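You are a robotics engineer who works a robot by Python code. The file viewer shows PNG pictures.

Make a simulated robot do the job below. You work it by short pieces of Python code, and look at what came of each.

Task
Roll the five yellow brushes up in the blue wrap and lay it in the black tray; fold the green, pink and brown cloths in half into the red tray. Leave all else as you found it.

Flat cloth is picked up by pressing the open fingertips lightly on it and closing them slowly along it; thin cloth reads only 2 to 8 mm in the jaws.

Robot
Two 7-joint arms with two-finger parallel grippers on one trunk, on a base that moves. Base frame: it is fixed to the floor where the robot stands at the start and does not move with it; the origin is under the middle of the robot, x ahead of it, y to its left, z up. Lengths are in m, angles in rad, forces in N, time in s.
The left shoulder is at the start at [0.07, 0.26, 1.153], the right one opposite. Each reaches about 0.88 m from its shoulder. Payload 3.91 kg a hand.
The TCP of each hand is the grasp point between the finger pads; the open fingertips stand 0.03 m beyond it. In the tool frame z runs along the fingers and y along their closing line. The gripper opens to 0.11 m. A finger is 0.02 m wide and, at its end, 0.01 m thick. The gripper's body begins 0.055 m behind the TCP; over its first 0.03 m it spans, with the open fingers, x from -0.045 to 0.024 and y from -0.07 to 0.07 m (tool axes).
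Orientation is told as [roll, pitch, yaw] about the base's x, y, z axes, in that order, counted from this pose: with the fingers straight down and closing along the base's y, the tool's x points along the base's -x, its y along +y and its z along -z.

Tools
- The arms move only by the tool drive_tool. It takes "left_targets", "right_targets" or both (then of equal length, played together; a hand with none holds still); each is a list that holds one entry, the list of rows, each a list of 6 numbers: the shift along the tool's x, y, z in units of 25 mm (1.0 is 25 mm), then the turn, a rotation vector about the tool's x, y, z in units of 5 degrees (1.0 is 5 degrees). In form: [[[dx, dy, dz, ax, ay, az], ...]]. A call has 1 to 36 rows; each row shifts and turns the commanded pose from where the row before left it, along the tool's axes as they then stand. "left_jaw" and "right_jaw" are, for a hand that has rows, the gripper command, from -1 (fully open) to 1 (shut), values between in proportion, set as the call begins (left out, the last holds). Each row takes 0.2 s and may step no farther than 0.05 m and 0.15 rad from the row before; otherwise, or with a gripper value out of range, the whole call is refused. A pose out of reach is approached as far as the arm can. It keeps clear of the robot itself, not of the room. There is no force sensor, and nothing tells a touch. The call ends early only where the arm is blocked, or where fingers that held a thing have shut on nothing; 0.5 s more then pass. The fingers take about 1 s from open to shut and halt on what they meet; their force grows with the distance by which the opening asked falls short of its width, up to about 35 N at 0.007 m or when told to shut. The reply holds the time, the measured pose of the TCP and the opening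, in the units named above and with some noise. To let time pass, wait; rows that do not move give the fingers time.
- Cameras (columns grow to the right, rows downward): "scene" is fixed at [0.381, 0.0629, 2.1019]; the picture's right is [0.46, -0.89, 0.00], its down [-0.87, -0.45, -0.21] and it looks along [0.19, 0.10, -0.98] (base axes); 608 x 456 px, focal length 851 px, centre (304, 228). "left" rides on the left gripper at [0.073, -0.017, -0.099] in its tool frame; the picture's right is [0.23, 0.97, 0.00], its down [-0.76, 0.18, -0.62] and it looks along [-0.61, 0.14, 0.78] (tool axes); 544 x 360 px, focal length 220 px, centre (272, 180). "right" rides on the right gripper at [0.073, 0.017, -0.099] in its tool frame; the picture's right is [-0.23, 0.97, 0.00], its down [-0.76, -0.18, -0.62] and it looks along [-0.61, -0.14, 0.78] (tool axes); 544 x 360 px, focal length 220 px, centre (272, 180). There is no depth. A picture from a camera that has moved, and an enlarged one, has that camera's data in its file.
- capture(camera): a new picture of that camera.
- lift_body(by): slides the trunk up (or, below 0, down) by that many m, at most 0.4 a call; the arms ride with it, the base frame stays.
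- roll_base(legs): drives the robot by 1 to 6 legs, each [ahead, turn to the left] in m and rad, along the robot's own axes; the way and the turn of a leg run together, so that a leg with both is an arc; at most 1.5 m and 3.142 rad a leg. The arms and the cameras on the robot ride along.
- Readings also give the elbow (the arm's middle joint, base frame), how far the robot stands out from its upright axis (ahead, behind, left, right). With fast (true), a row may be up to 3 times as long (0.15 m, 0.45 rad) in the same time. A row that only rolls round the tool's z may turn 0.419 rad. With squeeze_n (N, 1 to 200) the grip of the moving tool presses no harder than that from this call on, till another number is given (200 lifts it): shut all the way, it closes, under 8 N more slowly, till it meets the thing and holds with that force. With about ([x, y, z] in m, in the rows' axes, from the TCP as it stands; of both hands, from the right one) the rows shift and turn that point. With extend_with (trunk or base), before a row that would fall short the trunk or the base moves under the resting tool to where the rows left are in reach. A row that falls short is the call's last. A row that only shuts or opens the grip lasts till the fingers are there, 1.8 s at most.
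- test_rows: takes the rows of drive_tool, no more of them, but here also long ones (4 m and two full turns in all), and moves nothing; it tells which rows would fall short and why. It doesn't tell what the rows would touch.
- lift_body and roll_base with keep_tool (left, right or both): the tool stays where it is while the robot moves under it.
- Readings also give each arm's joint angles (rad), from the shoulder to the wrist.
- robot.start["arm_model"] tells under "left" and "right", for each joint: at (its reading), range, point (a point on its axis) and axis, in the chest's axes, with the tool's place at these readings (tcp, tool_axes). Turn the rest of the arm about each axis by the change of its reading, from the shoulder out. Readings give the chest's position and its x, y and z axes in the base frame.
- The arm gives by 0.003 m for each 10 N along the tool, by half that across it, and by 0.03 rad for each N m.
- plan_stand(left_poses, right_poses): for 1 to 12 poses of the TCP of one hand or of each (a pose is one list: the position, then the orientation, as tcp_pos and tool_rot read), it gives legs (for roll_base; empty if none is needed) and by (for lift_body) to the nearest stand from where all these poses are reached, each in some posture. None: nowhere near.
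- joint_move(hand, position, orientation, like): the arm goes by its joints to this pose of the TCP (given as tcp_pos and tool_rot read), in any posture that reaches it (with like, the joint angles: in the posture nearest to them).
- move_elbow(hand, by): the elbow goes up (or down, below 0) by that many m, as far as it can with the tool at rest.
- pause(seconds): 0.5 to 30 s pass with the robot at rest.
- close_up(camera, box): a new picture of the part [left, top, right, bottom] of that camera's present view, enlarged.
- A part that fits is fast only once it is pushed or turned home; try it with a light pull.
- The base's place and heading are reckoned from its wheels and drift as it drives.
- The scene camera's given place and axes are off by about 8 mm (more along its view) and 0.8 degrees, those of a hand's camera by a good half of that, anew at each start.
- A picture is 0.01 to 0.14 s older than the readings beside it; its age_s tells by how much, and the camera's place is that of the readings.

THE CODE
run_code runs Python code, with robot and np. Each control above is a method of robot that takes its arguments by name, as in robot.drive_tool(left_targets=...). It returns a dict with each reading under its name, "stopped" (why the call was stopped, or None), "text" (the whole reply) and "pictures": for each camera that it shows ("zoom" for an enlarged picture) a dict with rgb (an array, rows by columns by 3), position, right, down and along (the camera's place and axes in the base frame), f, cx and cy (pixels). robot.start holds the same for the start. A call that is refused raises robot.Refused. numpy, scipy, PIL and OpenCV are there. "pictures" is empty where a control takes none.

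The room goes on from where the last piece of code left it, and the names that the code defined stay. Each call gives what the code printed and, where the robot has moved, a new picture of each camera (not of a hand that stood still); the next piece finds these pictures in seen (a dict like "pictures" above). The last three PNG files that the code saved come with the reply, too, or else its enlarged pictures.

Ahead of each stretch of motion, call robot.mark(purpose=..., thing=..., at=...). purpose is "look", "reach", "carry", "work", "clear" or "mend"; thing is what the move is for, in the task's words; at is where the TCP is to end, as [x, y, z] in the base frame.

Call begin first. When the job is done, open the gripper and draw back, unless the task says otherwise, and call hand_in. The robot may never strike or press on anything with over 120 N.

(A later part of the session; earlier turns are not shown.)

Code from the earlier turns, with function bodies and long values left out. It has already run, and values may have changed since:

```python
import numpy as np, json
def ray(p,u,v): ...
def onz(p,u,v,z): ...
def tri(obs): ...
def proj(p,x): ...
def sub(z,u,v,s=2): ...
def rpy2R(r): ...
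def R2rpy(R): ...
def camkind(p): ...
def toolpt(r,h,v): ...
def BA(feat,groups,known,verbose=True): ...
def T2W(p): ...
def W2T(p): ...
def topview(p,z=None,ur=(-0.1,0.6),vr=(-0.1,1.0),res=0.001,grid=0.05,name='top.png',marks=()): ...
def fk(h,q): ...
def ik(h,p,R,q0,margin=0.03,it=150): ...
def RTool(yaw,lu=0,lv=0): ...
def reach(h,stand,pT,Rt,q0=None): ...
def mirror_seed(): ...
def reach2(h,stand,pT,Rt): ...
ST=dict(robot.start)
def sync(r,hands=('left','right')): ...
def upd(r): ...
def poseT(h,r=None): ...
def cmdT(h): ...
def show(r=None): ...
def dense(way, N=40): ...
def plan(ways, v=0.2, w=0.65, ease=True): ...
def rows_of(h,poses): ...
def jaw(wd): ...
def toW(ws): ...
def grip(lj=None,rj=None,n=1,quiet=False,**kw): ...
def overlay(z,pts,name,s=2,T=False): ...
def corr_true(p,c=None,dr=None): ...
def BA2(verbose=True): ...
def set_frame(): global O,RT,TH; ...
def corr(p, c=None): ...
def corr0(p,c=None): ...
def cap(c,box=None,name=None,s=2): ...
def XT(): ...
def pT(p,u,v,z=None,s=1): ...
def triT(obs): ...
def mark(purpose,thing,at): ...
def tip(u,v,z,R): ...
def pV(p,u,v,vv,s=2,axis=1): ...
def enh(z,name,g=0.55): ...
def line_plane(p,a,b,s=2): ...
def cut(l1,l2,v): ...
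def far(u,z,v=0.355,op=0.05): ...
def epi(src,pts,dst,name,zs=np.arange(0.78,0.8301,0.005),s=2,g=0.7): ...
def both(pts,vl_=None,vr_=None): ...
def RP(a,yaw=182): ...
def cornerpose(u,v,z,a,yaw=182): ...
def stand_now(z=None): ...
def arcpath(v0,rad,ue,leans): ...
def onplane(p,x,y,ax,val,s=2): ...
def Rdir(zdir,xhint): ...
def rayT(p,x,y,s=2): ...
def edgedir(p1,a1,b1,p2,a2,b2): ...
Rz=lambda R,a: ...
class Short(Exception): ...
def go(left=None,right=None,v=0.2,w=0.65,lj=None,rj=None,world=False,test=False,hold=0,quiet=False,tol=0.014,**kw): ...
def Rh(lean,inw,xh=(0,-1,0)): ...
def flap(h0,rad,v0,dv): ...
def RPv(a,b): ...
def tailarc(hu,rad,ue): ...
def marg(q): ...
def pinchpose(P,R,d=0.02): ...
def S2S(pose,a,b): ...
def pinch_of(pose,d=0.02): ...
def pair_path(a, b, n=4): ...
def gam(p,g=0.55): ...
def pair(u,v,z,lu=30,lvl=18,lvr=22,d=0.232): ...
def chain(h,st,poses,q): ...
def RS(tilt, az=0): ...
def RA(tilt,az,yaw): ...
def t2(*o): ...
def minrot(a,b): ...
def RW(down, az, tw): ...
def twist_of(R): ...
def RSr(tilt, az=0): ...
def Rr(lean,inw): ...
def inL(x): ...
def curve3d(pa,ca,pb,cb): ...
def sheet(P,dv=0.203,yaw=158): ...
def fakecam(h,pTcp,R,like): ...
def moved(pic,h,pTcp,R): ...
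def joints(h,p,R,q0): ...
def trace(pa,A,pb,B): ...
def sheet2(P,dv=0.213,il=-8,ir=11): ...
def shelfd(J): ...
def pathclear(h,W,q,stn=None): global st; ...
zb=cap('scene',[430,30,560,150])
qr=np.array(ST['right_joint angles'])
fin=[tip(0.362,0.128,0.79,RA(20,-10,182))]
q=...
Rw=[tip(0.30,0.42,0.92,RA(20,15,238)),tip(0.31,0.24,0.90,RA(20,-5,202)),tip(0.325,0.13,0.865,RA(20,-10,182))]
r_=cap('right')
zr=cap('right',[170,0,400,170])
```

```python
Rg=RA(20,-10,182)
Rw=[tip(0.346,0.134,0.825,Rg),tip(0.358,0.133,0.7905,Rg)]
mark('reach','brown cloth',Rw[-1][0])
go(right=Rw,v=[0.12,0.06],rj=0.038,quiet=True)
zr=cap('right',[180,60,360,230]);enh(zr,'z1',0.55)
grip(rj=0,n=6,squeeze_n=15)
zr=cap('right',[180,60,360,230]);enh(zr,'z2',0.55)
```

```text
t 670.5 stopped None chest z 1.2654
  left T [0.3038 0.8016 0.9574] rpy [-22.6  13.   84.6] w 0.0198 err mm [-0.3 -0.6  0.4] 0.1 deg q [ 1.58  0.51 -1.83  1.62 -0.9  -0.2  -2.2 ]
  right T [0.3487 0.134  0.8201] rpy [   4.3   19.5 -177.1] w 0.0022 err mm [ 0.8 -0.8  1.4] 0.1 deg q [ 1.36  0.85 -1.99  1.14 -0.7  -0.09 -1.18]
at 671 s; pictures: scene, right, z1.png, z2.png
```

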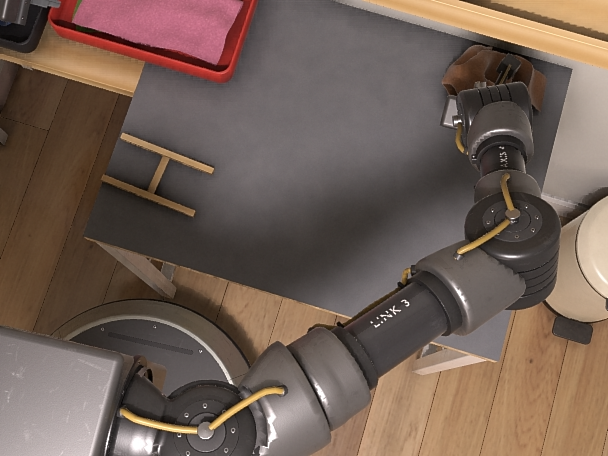

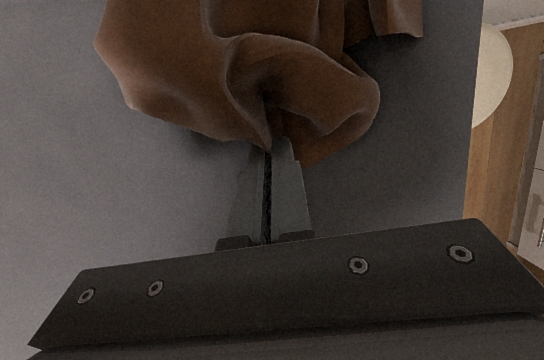

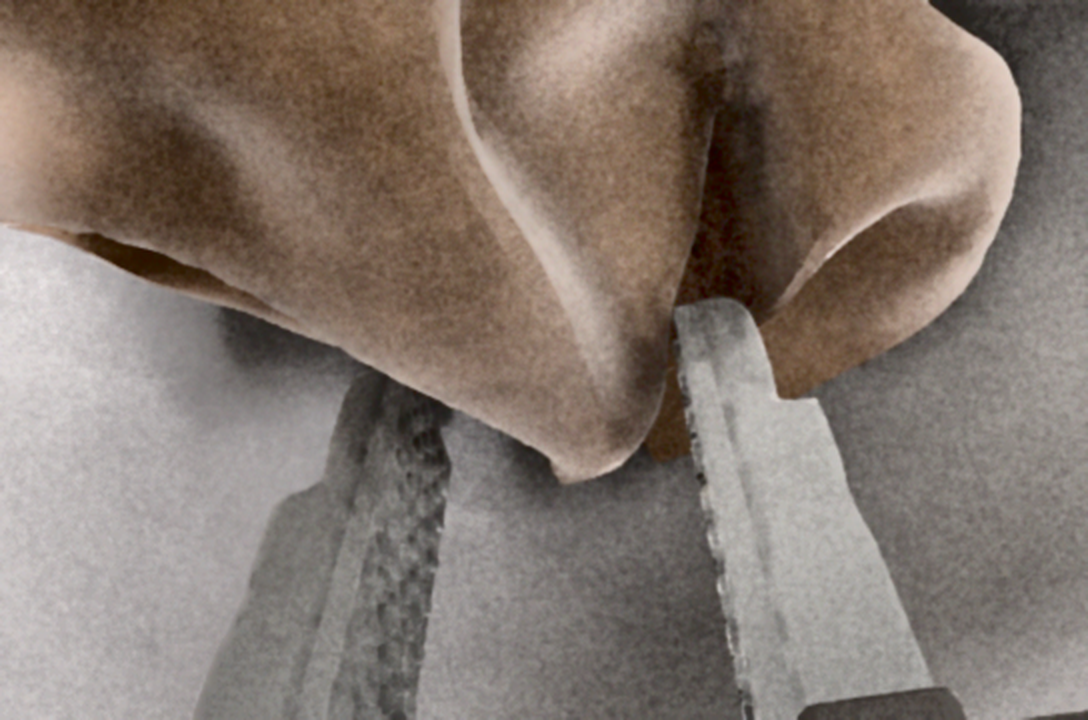

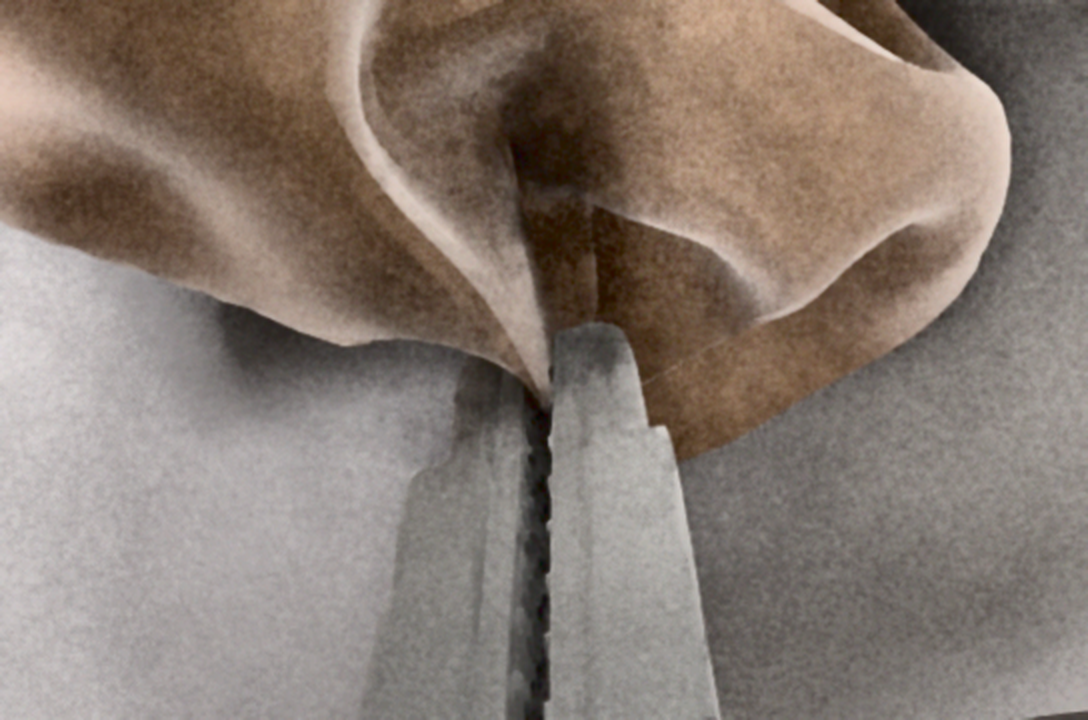

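```python
Rw=[tip(0.345,0.135,0.85,RA(22,0,182)),tip(0.27,0.165,0.97,RA(24,22,184)),tip(0.17,0.235,1.09,RA(20,45,187)),tip(0.128,0.33,1.185,RA(15,58,190)),tip(0.125,0.41,1.225,RA(12,58,190))]
Lw=[tip(0.305,0.785,0.94,Rh(20,-20)),tip(0.26,0.75,0.965,Rh(16,-40)),tip(0.20,0.69,0.99,RS(22,4)),tip(0.15,0.63,1.015,RS(2,4)),tip(0.115,0.585,1.04,RS(-14,4))]
for h,W in(('left',Lw),('right',Rw)):
    q=np.array(ST[h+'_joint angles'])
    for p,R in W:
        q,e,J=joints(h,p,R,q);cam=p+R@[0.073,0,-0.099];print(h,np.round(q,2),'e %.4f m %.2f'%(e,marg(q)),'shelf %.3f'%shelfd(J),'cam',np.round(cam,3))
r=go(left=Lw,right=Rw,test=True)
if 'every row' in r['text']:
    mark('carry','brown cloth',Rw[-1][0])
    go(left=Lw,right=Rw,v=0.16,lj=0.032)
    robot.pause(seconds=2.0)
    s=cap('scene');l=cap('left');enh(l,'l0',0.6);r_=cap('right');enh(r_,'r0',0.6)
    z=cap('scene',[180,90,360,260]);enh(z,'z0',0.7)
```

```text
left [ 1.57  0.55 -1.8   1.64 -0.86 -0.11 -2.23] e 0.0000 m 0.61 shelf 0.111 cam [0.255 0.761 1.077]
left [ 1.47  0.69 -1.7   1.74 -0.68  0.11 -2.28] e 0.0000 m 0.72 shelf 0.136 cam [0.22  0.777 1.105]
left [ 1.21  0.75 -1.55  1.78 -0.41  0.38 -2.11] e 0.0000 m 0.73 shelf 0.216 cam [0.194 0.782 1.106]
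left [ 0.96  0.71 -1.48  1.88 -0.11  0.39 -2.16] e 0.0000 m 0.63 shelf 0.303 cam [0.141 0.756 1.092]
left [ 0.78  0.6  -1.44  1.89  0.08  0.45 -2.24] e 0.0003 m 0.62 shelf 0.341 cam [0.105 0.727 1.08 ]
right [ 1.47  0.99 -1.96  1.36 -0.75 -0.13 -1.16] e 0.0002 m 0.61 shelf 0.166 cam [0.364 0.138 0.997]
right [ 1.73  1.26 -1.88  1.8  -1.   -0.08 -1.05] e 0.0001 m 0.46 shelf 0.108 cam [0.289 0.148 1.116]
right [ 2.03  1.3  -1.72  2.18 -1.4   0.21 -0.69] e 0.0002 m 0.07 shelf 0.129 cam [0.209 0.21  1.231]
right [ 2.31  1.02 -1.71  2.29 -1.43  0.52 -0.32] e 0.0001 m 0.04 shelf 0.140 cam [0.181 0.313 1.322]
right [ 2.35  0.76 -1.65  2.22 -1.38  0.61 -0.1 ] e 0.0000 m 0.08 shelf 0.141 cam [0.182 0.399 1.361]
17 rows: every row is in reach
t 675.0 stopped None chest z 1.2647
  left T [0.1131 0.6131 1.0332] rpy [-179.8   76.   -85.9] w 0.0318 err mm [ 0.2 -0.9  0.5] 0.1 deg q [ 0.78  0.6  -1.43  1.89  0.07  0.44 -2.25]
  right T [0.1223 0.4041 1.2559] rpy [  -9.     8.3 -170.8] w 0.0022 err mm [ 0.6 -0.6  1.6] 0.4 deg q [ 2.5   0.74 -1.88  2.22 -1.21  0.62 -0.1 ]
at 678 s; pictures: scene, right, left, l0.png, r0.png, z0.png
```

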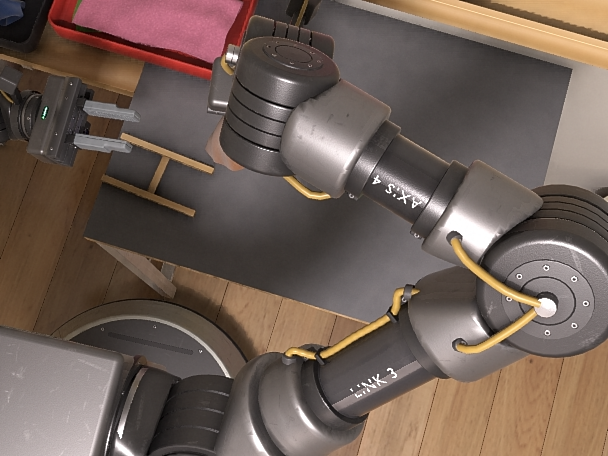

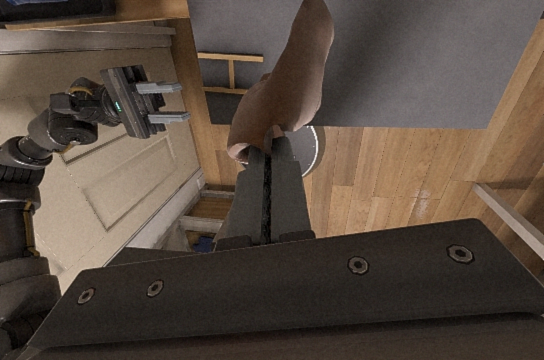

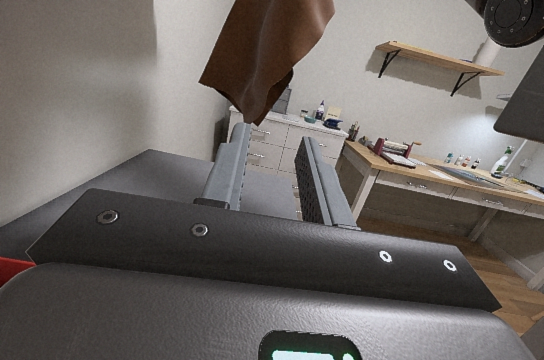

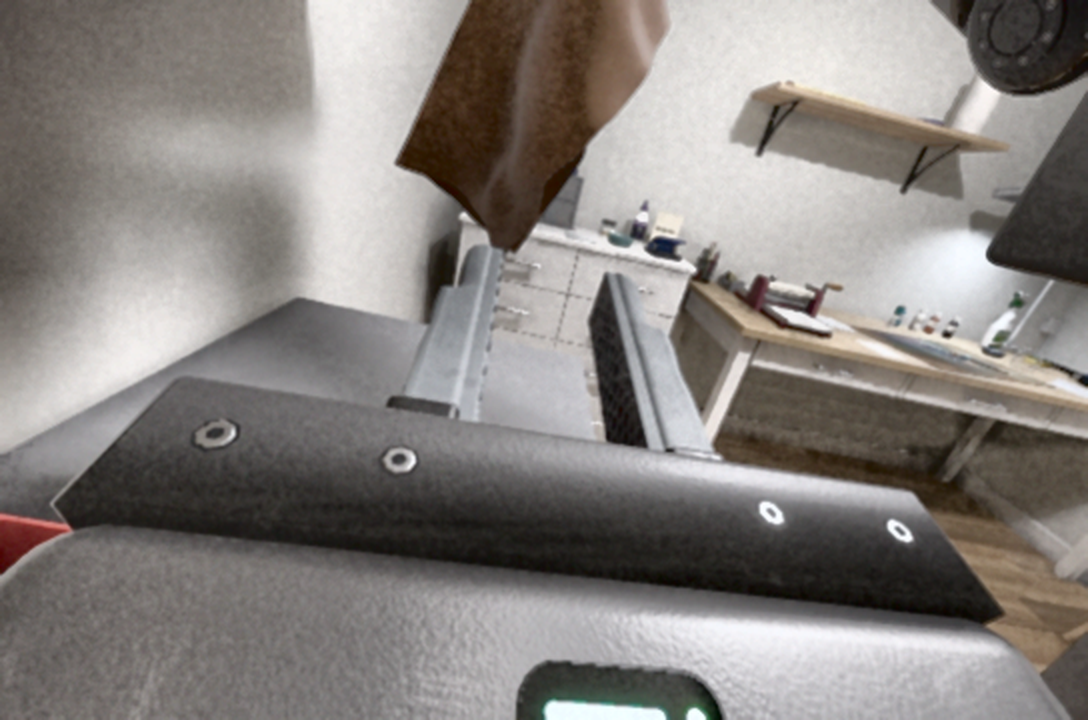

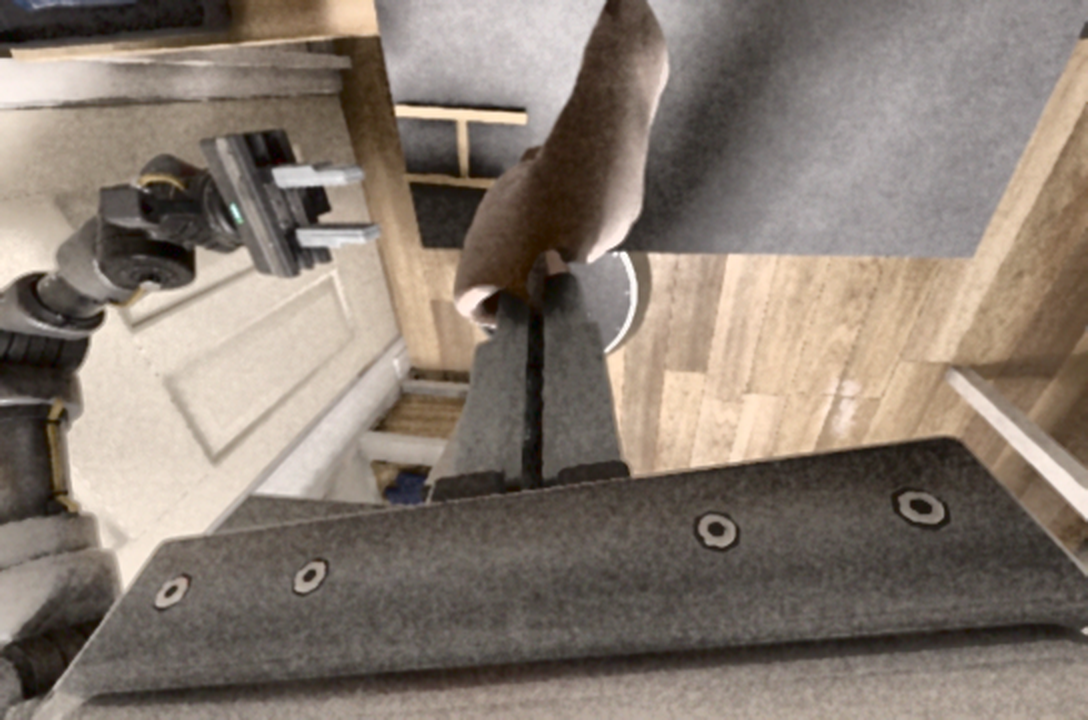

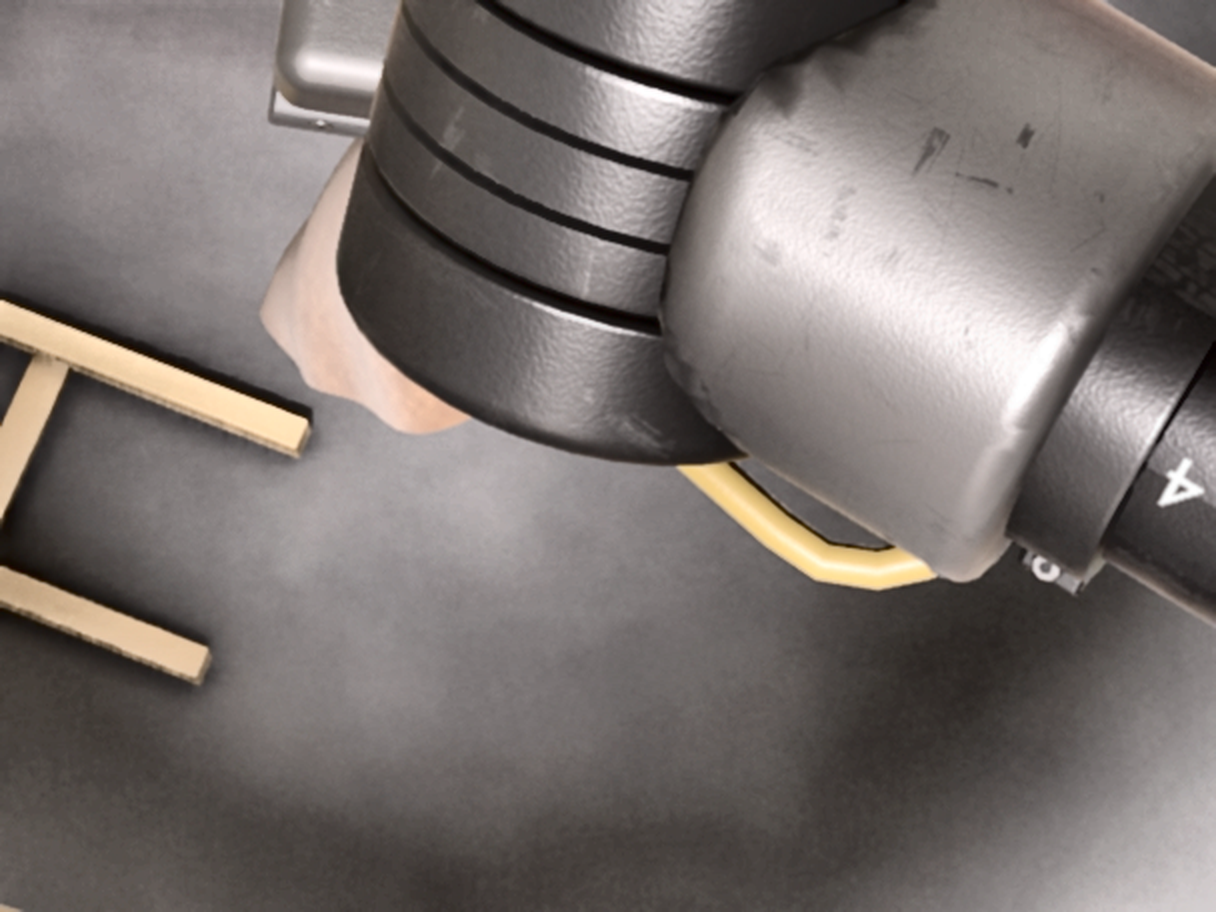

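```python
zl=cap('left',[170,0,360,140]);enh(zl,'z1',0.45)
zr=cap('right',[190,0,380,190]);enh(zr,'z2',0.55)
for v_ in (0.38,0.42,0.46):
    print(v_,'low',onplane(l,516,251,1,v_),'left',onplane(l,396,163,1,v_),'right',onplane(l,669,32,1,v_))
```

```text
0.38 low [0.1354 0.38   1.0117] left [0.2322 0.38   1.054 ] right [0.0659 0.38   1.1704]
0.42 low [0.134  0.42   1.0192] left [0.2196 0.42   1.0566] right [0.0725 0.42   1.1596]
0.46 low [0.1326 0.46   1.0267] left [0.207  0.46   1.0592] right [0.0791 0.46   1.1488]
at 678 s; pictures: z1.png, z2.png
```

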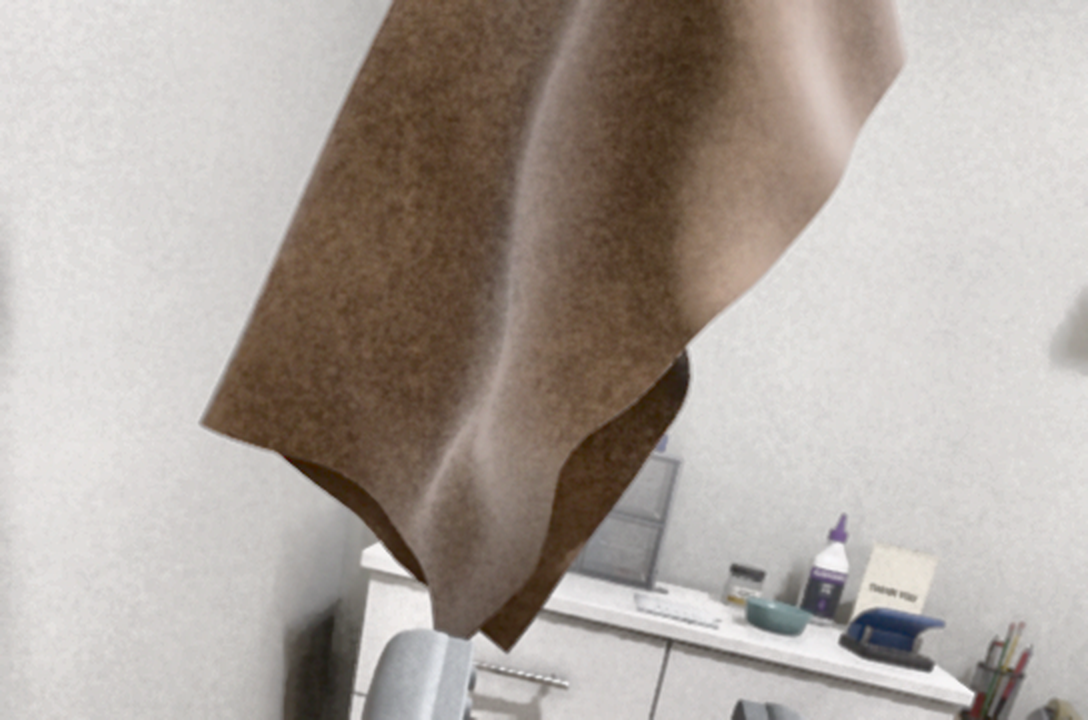

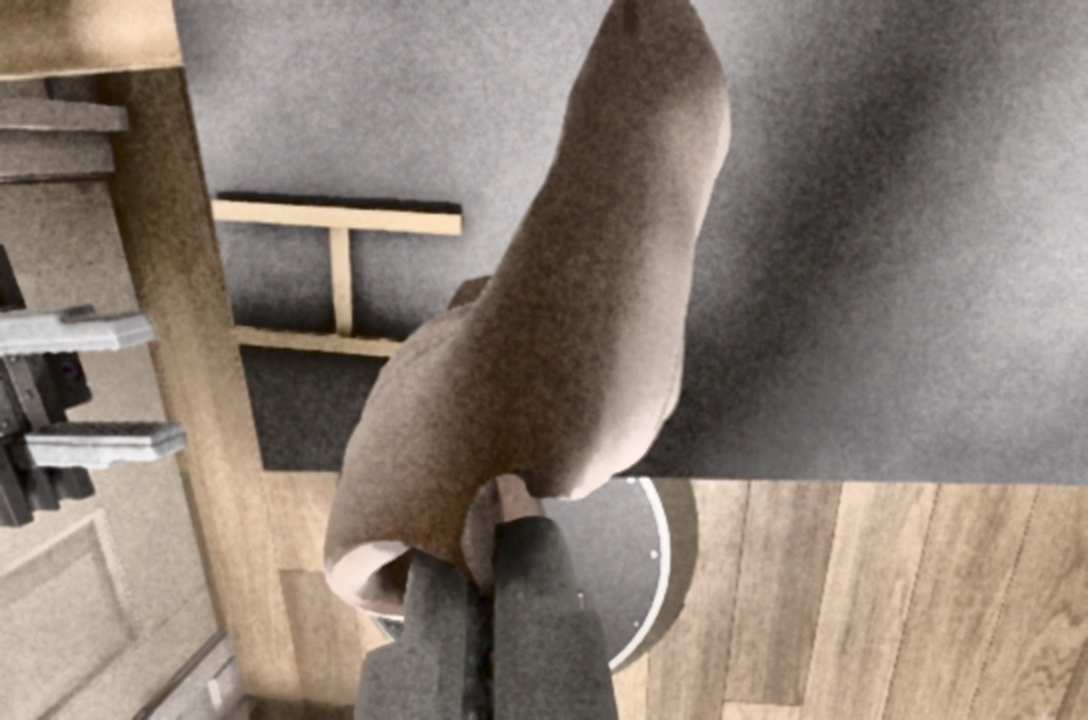

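```python
Rw=[tip(0.128,0.405,1.235,RA(21,68,160)),tip(0.13,0.40,1.245,RA(30,75,130))]
Lw=[tip(0.10,0.55,1.04,RS(-18,12)),tip(0.085,0.515,1.04,RS(-22,20))]
for h,W in(('left',Lw),('right',Rw)):
    q=np.array(ST[h+'_joint angles'])
    for p,R in W:
        q,e,J=joints(h,p,R,q);cam=p+R@[0.073,0,-0.099];print(h,np.round(q,2),'e %.4f m %.2f'%(e,marg(q)),'shelf %.3f'%shelfd(J),'cam',np.round(cam,3),'wrist',np.round(J[4],2))
r=go(left=Lw,right=Rw,test=True)
if 'every row' in r['text']:
    mark('reach','brown cloth corner',Lw[-1][0])
    go(left=Lw,right=Rw,v=0.12,w=0.6)
    robot.pause(seconds=2.0)
    s=cap('scene');l=cap('left');enh(l,'l0',0.6)
    z=cap('scene',[180,90,340,230]);enh(z,'z0',0.7)
    zl=cap('left',[170,0,400,200]);enh(zl,'z1',0.45)
```

```text
left [ 0.65  0.52 -1.43  1.95  0.19  0.29 -2.39] e 0.0001 m 0.57 shelf 0.367 cam [0.07  0.692 1.07 ] wrist [0.03 0.83 0.96]
left [ 0.53  0.4  -1.45  1.95  0.32  0.2  -2.57] e 0.0001 m 0.43 shelf 0.394 cam [0.035 0.653 1.059] wrist [-0.02  0.77  0.94]
right [ 2.48  0.88 -1.85  2.24 -1.15  0.61  0.39] e 0.0000 m 0.28 shelf 0.142 cam [0.179 0.337 1.356] wrist [0.05 0.31 1.49]
right [ 2.45  1.02 -1.82  2.22 -1.08  0.63  0.87] e 0.0000 m 0.29 shelf 0.139 cam [0.162 0.287 1.336] wrist [0.05 0.27 1.48]
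10 rows: every row is in reach
t 680.6 stopped None chest z 1.2652
  left T [0.0751 0.5406 1.0293] rpy [-179.5   67.9  -69.5] w 0.0318 err mm [-0.4 -0.6  0.5] 0.2 deg q [ 0.54  0.4  -1.46  1.95  0.34  0.2  -2.57]
  right T [0.1267 0.3854 1.2726] rpy [-25.3 -16.6 133.6] w 0.0022 err mm [ 0.6 -0.1  1.6] 0.2 deg q [ 2.46  1.01 -1.83  2.22 -1.08  0.63  0.87]
at 683 s; pictures: scene, right, left, l0.png, z0.png, z1.png
```

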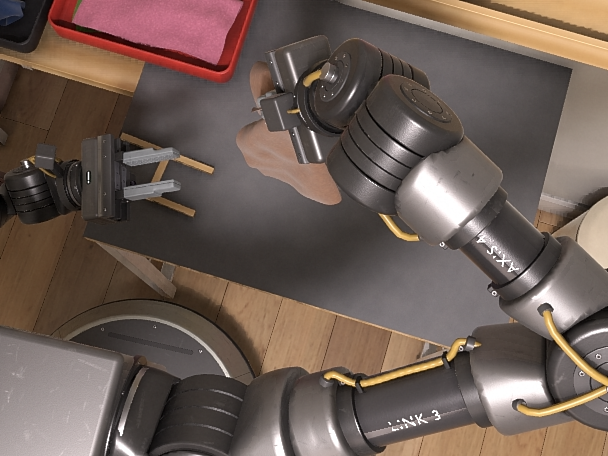

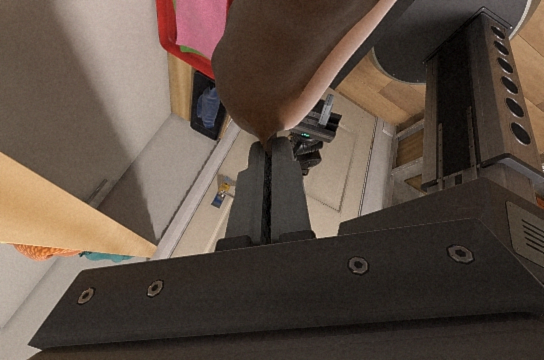

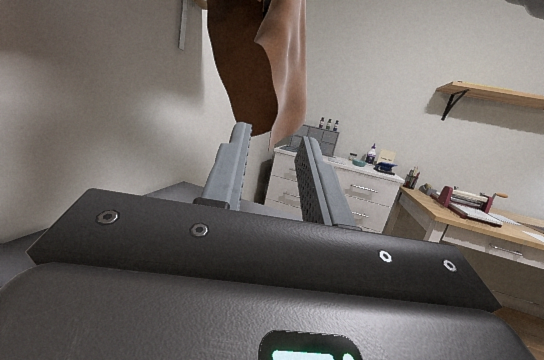

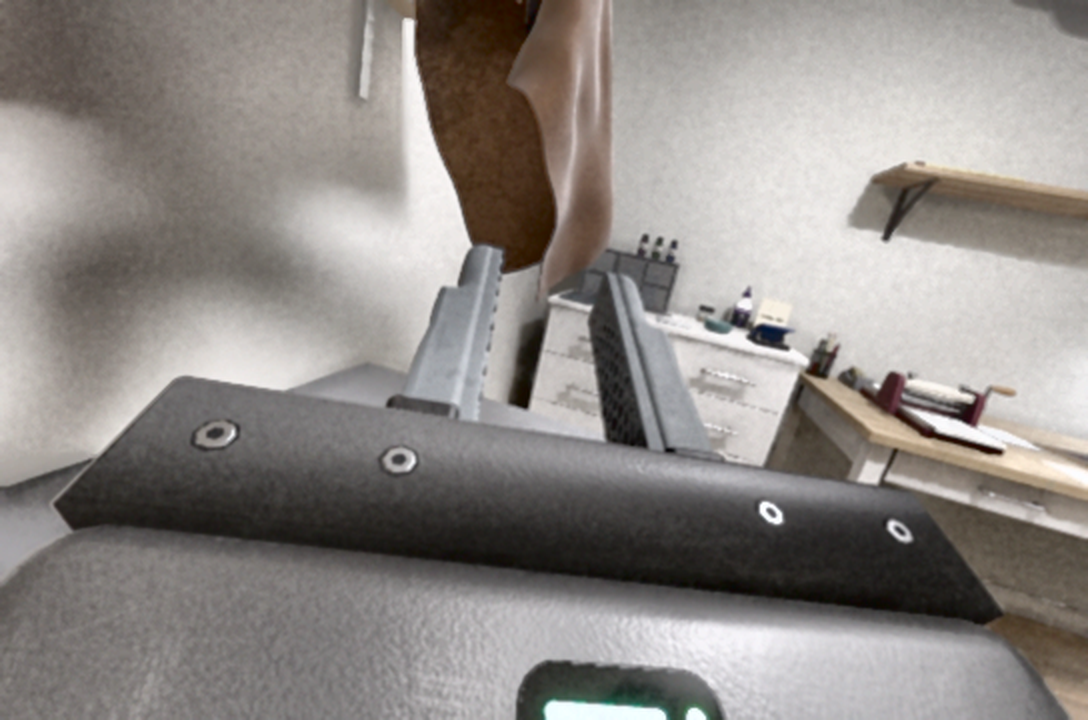

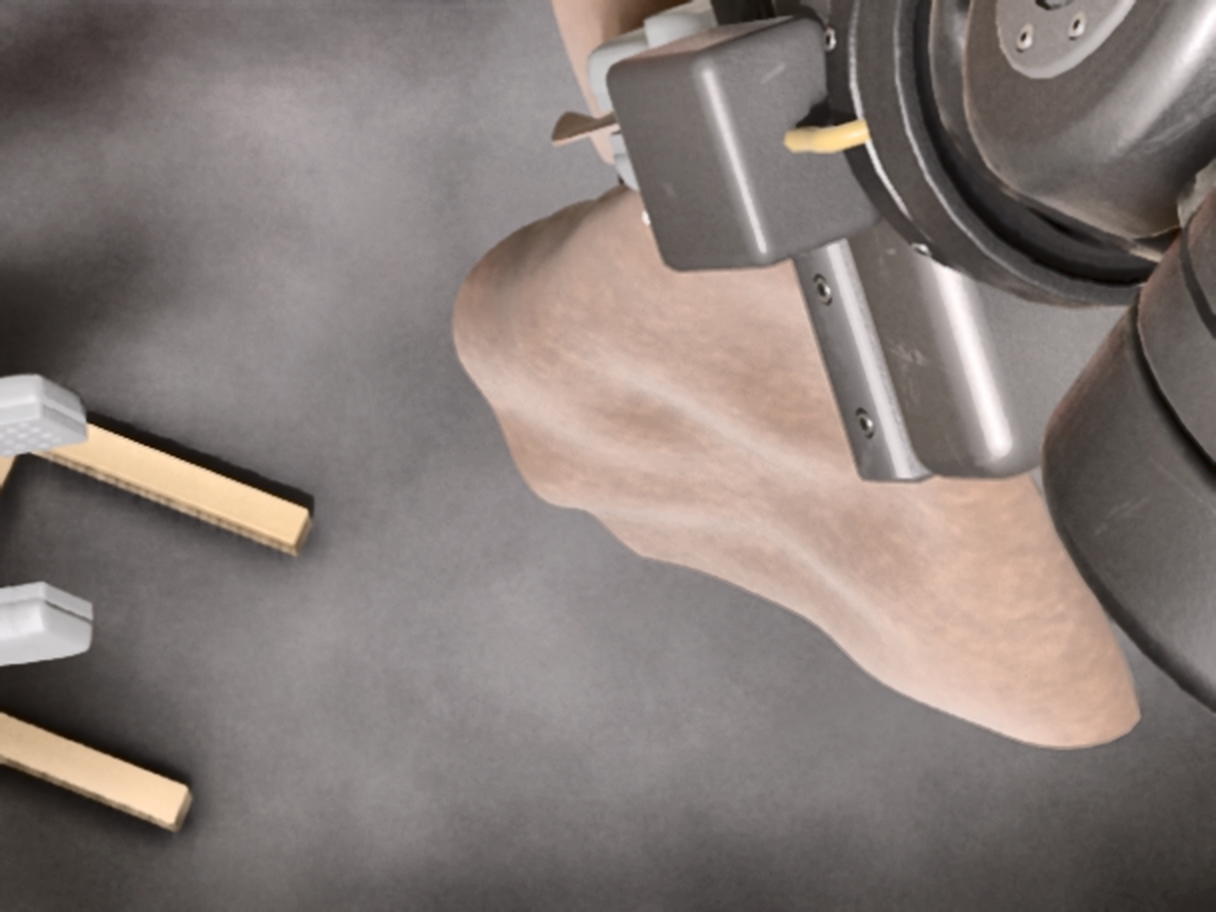

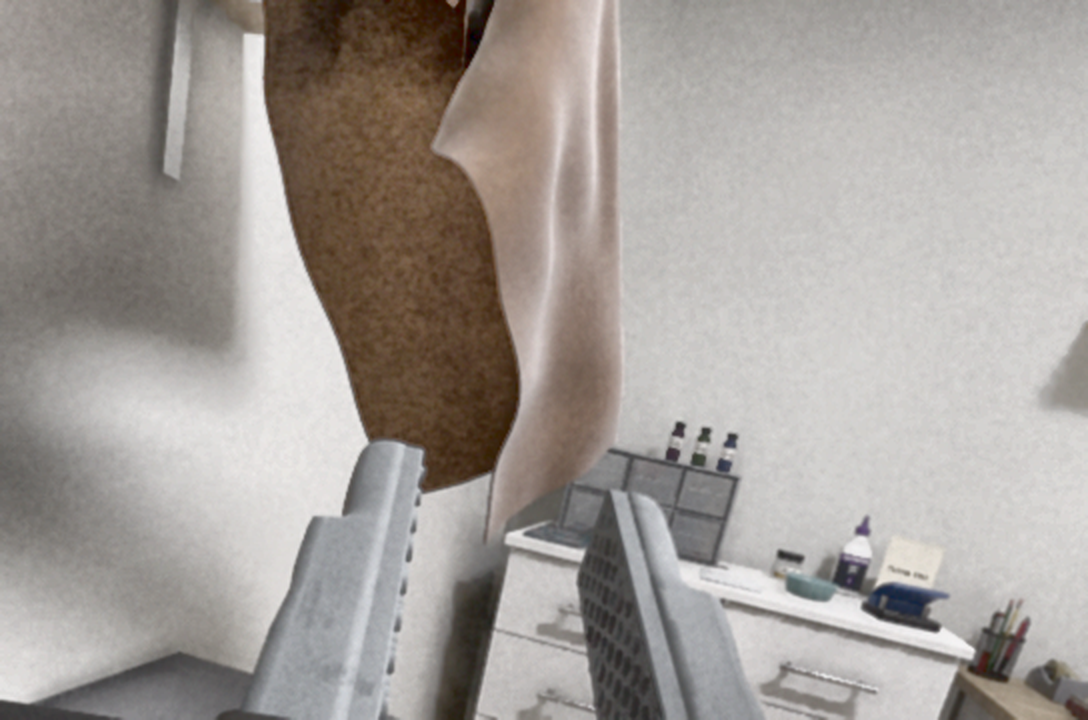

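```python
z2=cap('scene',[230,130,310,200]);enh(z2,'z0',0.8)
print(t2((z,640,555),(zl,487,546)))
def proj(p,P):
    q=corr(p);D=T2W(P)-q['position'];zz=D@q['along'];return 2*(q['cx']+q['f']*(D@q['right'])/zz),2*(q['cy']+q['f']*(D@q['down'])/zz)
for v_ in np.arange(0.36,0.46,0.01):
    P_=onplane(zl,487,546,1,v_);print(np.round(P_,4),np.round(proj(z,P_)),np.round(proj(z2,P_)))
print('edge');trace(z,[(455,320),(495,410),(540,495),(590,515),(615,537)],zl,[(432,148),(470,180),(490,230),(505,320),(520,380),(512,430),(495,470),(487,546)]);
print('low edge');trace(z,[(680,563),(740,585),(810,620),(880,680),(1000,735)],zl,[(487,546),(505,520),(560,487),(600,455),(620,420)]);
```

```text
(array([0.1162, 0.4044, 1.0185]), array([0.0015, 0.0015]))
[0.1258 0.36   1.0114] [863. 589.] [988. 657.]
[0.1233 0.37   1.013 ] [812. 585.] [887. 649.]
[0.1208 0.38   1.0145] [762. 581.] [785. 640.]
[0.1183 0.39   1.016 ] [711. 576.] [683. 631.]
[0.1158 0.4    1.0175] [660. 572.] [581. 623.]
[0.1133 0.41   1.0191] [609. 568.] [479. 614.]
[0.1108 0.42   1.0206] [557. 563.] [376. 605.]
[0.1084 0.43   1.0221] [506. 559.] [274. 596.]
[0.1059 0.44   1.0236] [454. 554.] [170. 588.]
[0.1034 0.45   1.0251] [403. 550.] [ 67. 579.]
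[0.1009 0.46   1.0267] [351. 546.] [-37. 570.]
edge
(455, 320) res 0.0001 [474. 191.] [0.1282 0.4405 1.112 ]
(495, 410) res 0.0003 [500. 288.] [0.1192 0.4312 1.0918]
(540, 495) res 0.0001 [519. 384.] [0.1111 0.421  1.0691]
(590, 515) res 0.0001 [513. 423.] [0.1128 0.4119 1.0581]
(615, 537) res 0.0000 [493. 492.] [0.1155 0.4086 1.0361]
low edge
(680, 563) res 0.0011 [487. 546.] [0.1178 0.3964 1.0172]
(740, 585) res 0.0000 [501. 526.] [0.1165 0.3831 1.0232]
(810, 620) res 0.0000 [529. 506.] [0.1117 0.3669 1.0307]
(880, 680) res 0.0001 [571. 478.] [0.1012 0.3492 1.0431]
(1000, 735) res 0.0002 [617. 425.] [0.092  0.3225 1.0664]
at 683 s; pictures: z0.png
```

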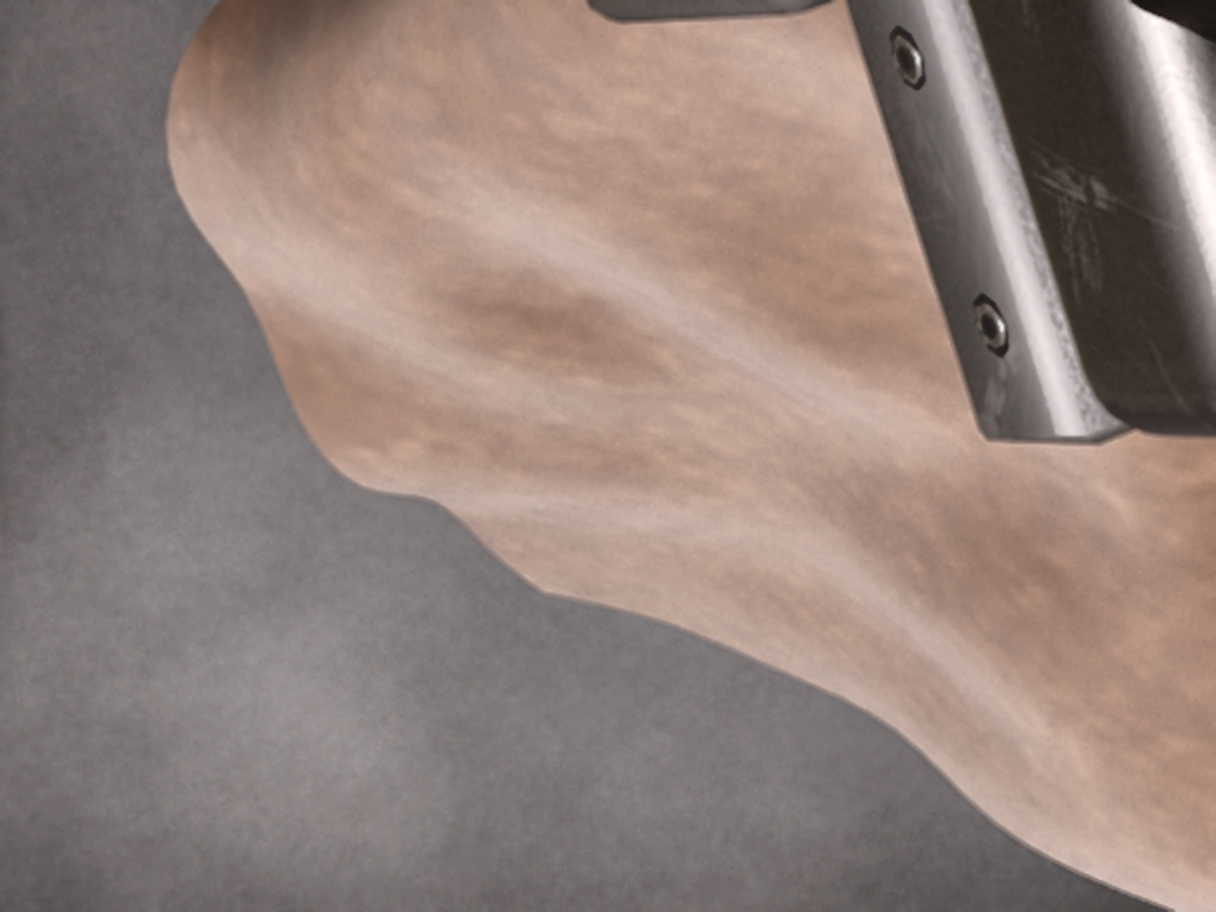

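```python
zl_prev=zl
Rg=RS(-12,5);Cc=np.array([0.1165,0.4044,1.0185])
tp=Cc+0.024*Rg[:,2]+0.0095*Rg[:,0]+[-0.003,0,0];print(tp)
Lw=[tip(*(tp-0.052*Rg[:,2]),Rg)]
q,e,J=joints('left',*Lw[0],np.array(ST['left_joint angles']));print(np.round(q,2),e,J[3:])
mark('reach','brown cloth corner',tip(*tp,Rg)[0])
go(left=Lw,v=0.1,lj=0.023)
l=cap('left');zl=cap('left',[190,60,370,230]);enh(zl,'z1',0.45)
z=cap('scene',[200,110,320,210]);enh(z,'z0',0.8)
```

```text
[0.1154 0.383  1.0328]
[ 0.77  0.23 -1.49  1.71  0.08  0.24 -2.33] 1.4819742147822912e-05 [[0.0051 0.9457 0.9984]
 [0.0724 0.7229 0.9728]
 [0.0922 0.648  0.9762]
 [0.0969 0.5944 0.9877]]
t 684.4 stopped None chest z 1.2652
  left T [0.1082 0.462  1.0161] rpy [178.9  77.9 -86. ] w 0.0228 err mm [-0.2 -0.9  0.4] 0.3 deg q [ 0.77  0.23 -1.48  1.71  0.08  0.24 -2.33]
  right T [0.1269 0.3851 1.2725] rpy [-25.3 -16.6 133.7] w 0.0022 err mm [ 0.8 -0.4  1.5] 0.1 deg q [ 2.46  1.01 -1.83  2.22 -1.08  0.63  0.87]
at 684 s; pictures: scene, left, z1.png, z0.png
```

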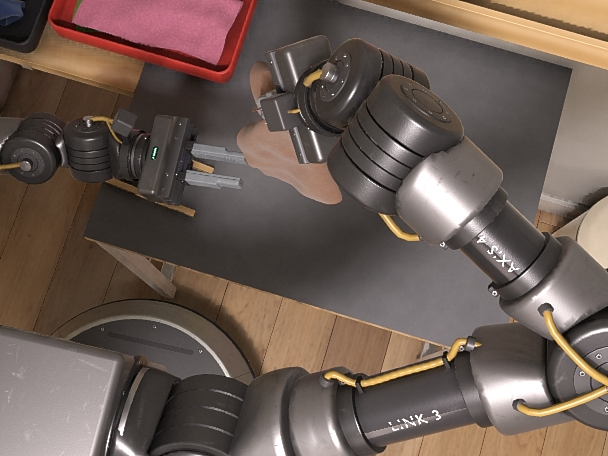

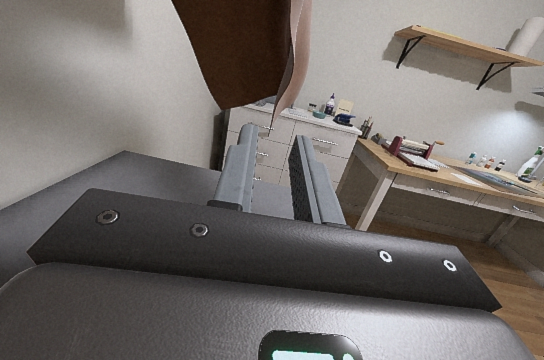

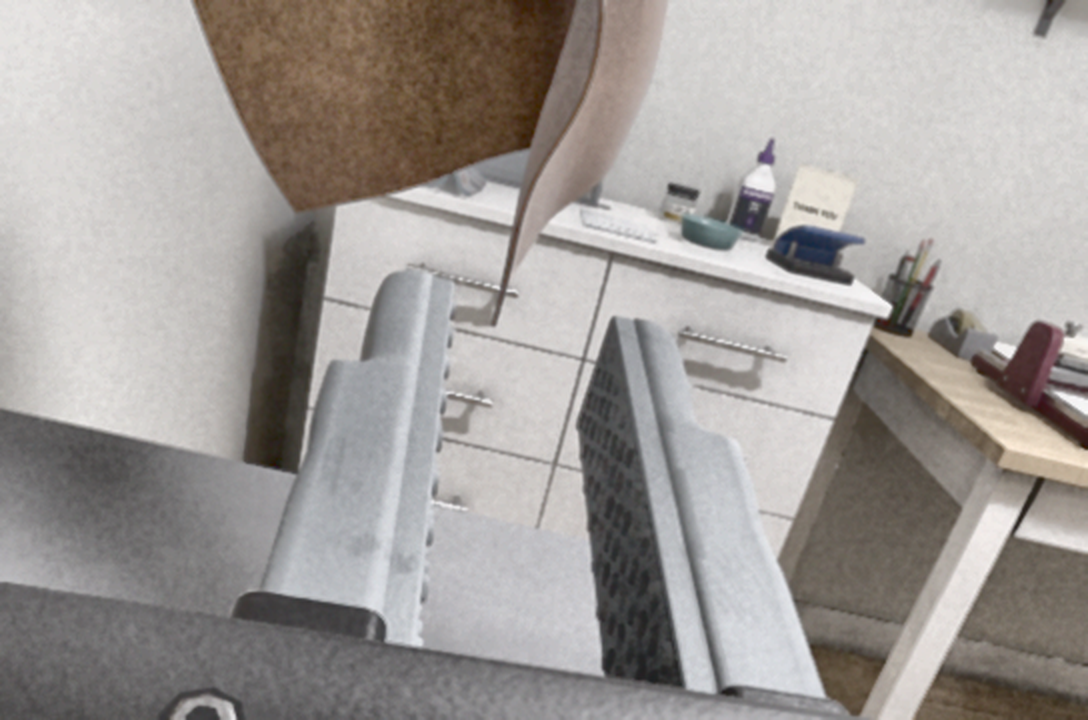

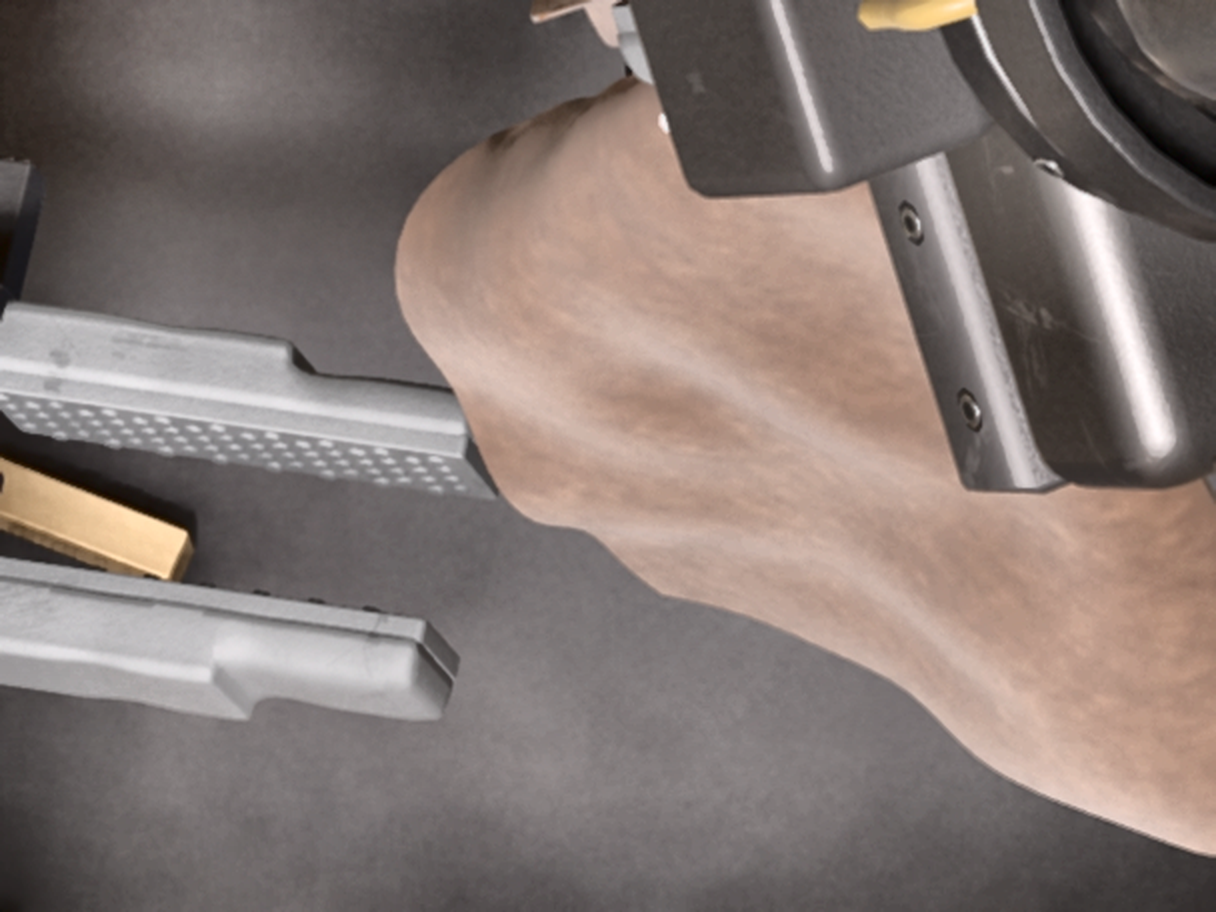

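```python
c,res=t2((z,662,594),(zl,495,325));print(c,res, t2((zl_prev,487,546),(zl,495,325)))
tp=c+0.024*Rg[:,2]+0.0095*Rg[:,0]+[-0.0015,0.0,0];print(tp)
go(left=[tip(*tp,Rg)],v=0.07,quiet=True)
zl=cap('left',[190,60,370,230]);enh(zl,'z1',0.45)
z=cap('scene',[220,120,320,210]);enh(z,'z0',0.8)
p,R=poseT('left');print('corner in tool',R.T@(c-p),'expected pixel',proj(zl,c))
```

```text
[0.1168 0.4035 1.019 ] [0.0014 0.0014] (array([0.1155, 0.401 , 1.0178]), array([0.0002, 0.0002]))
[0.1171 0.3821 1.0332]
corner in tool [-0.0098 -0.0018  0.0046] expected pixel (np.float64(491.23280428326086), np.float64(501.67442361954886))
at 686 s; pictures: scene, left, z1.png, z0.png
```

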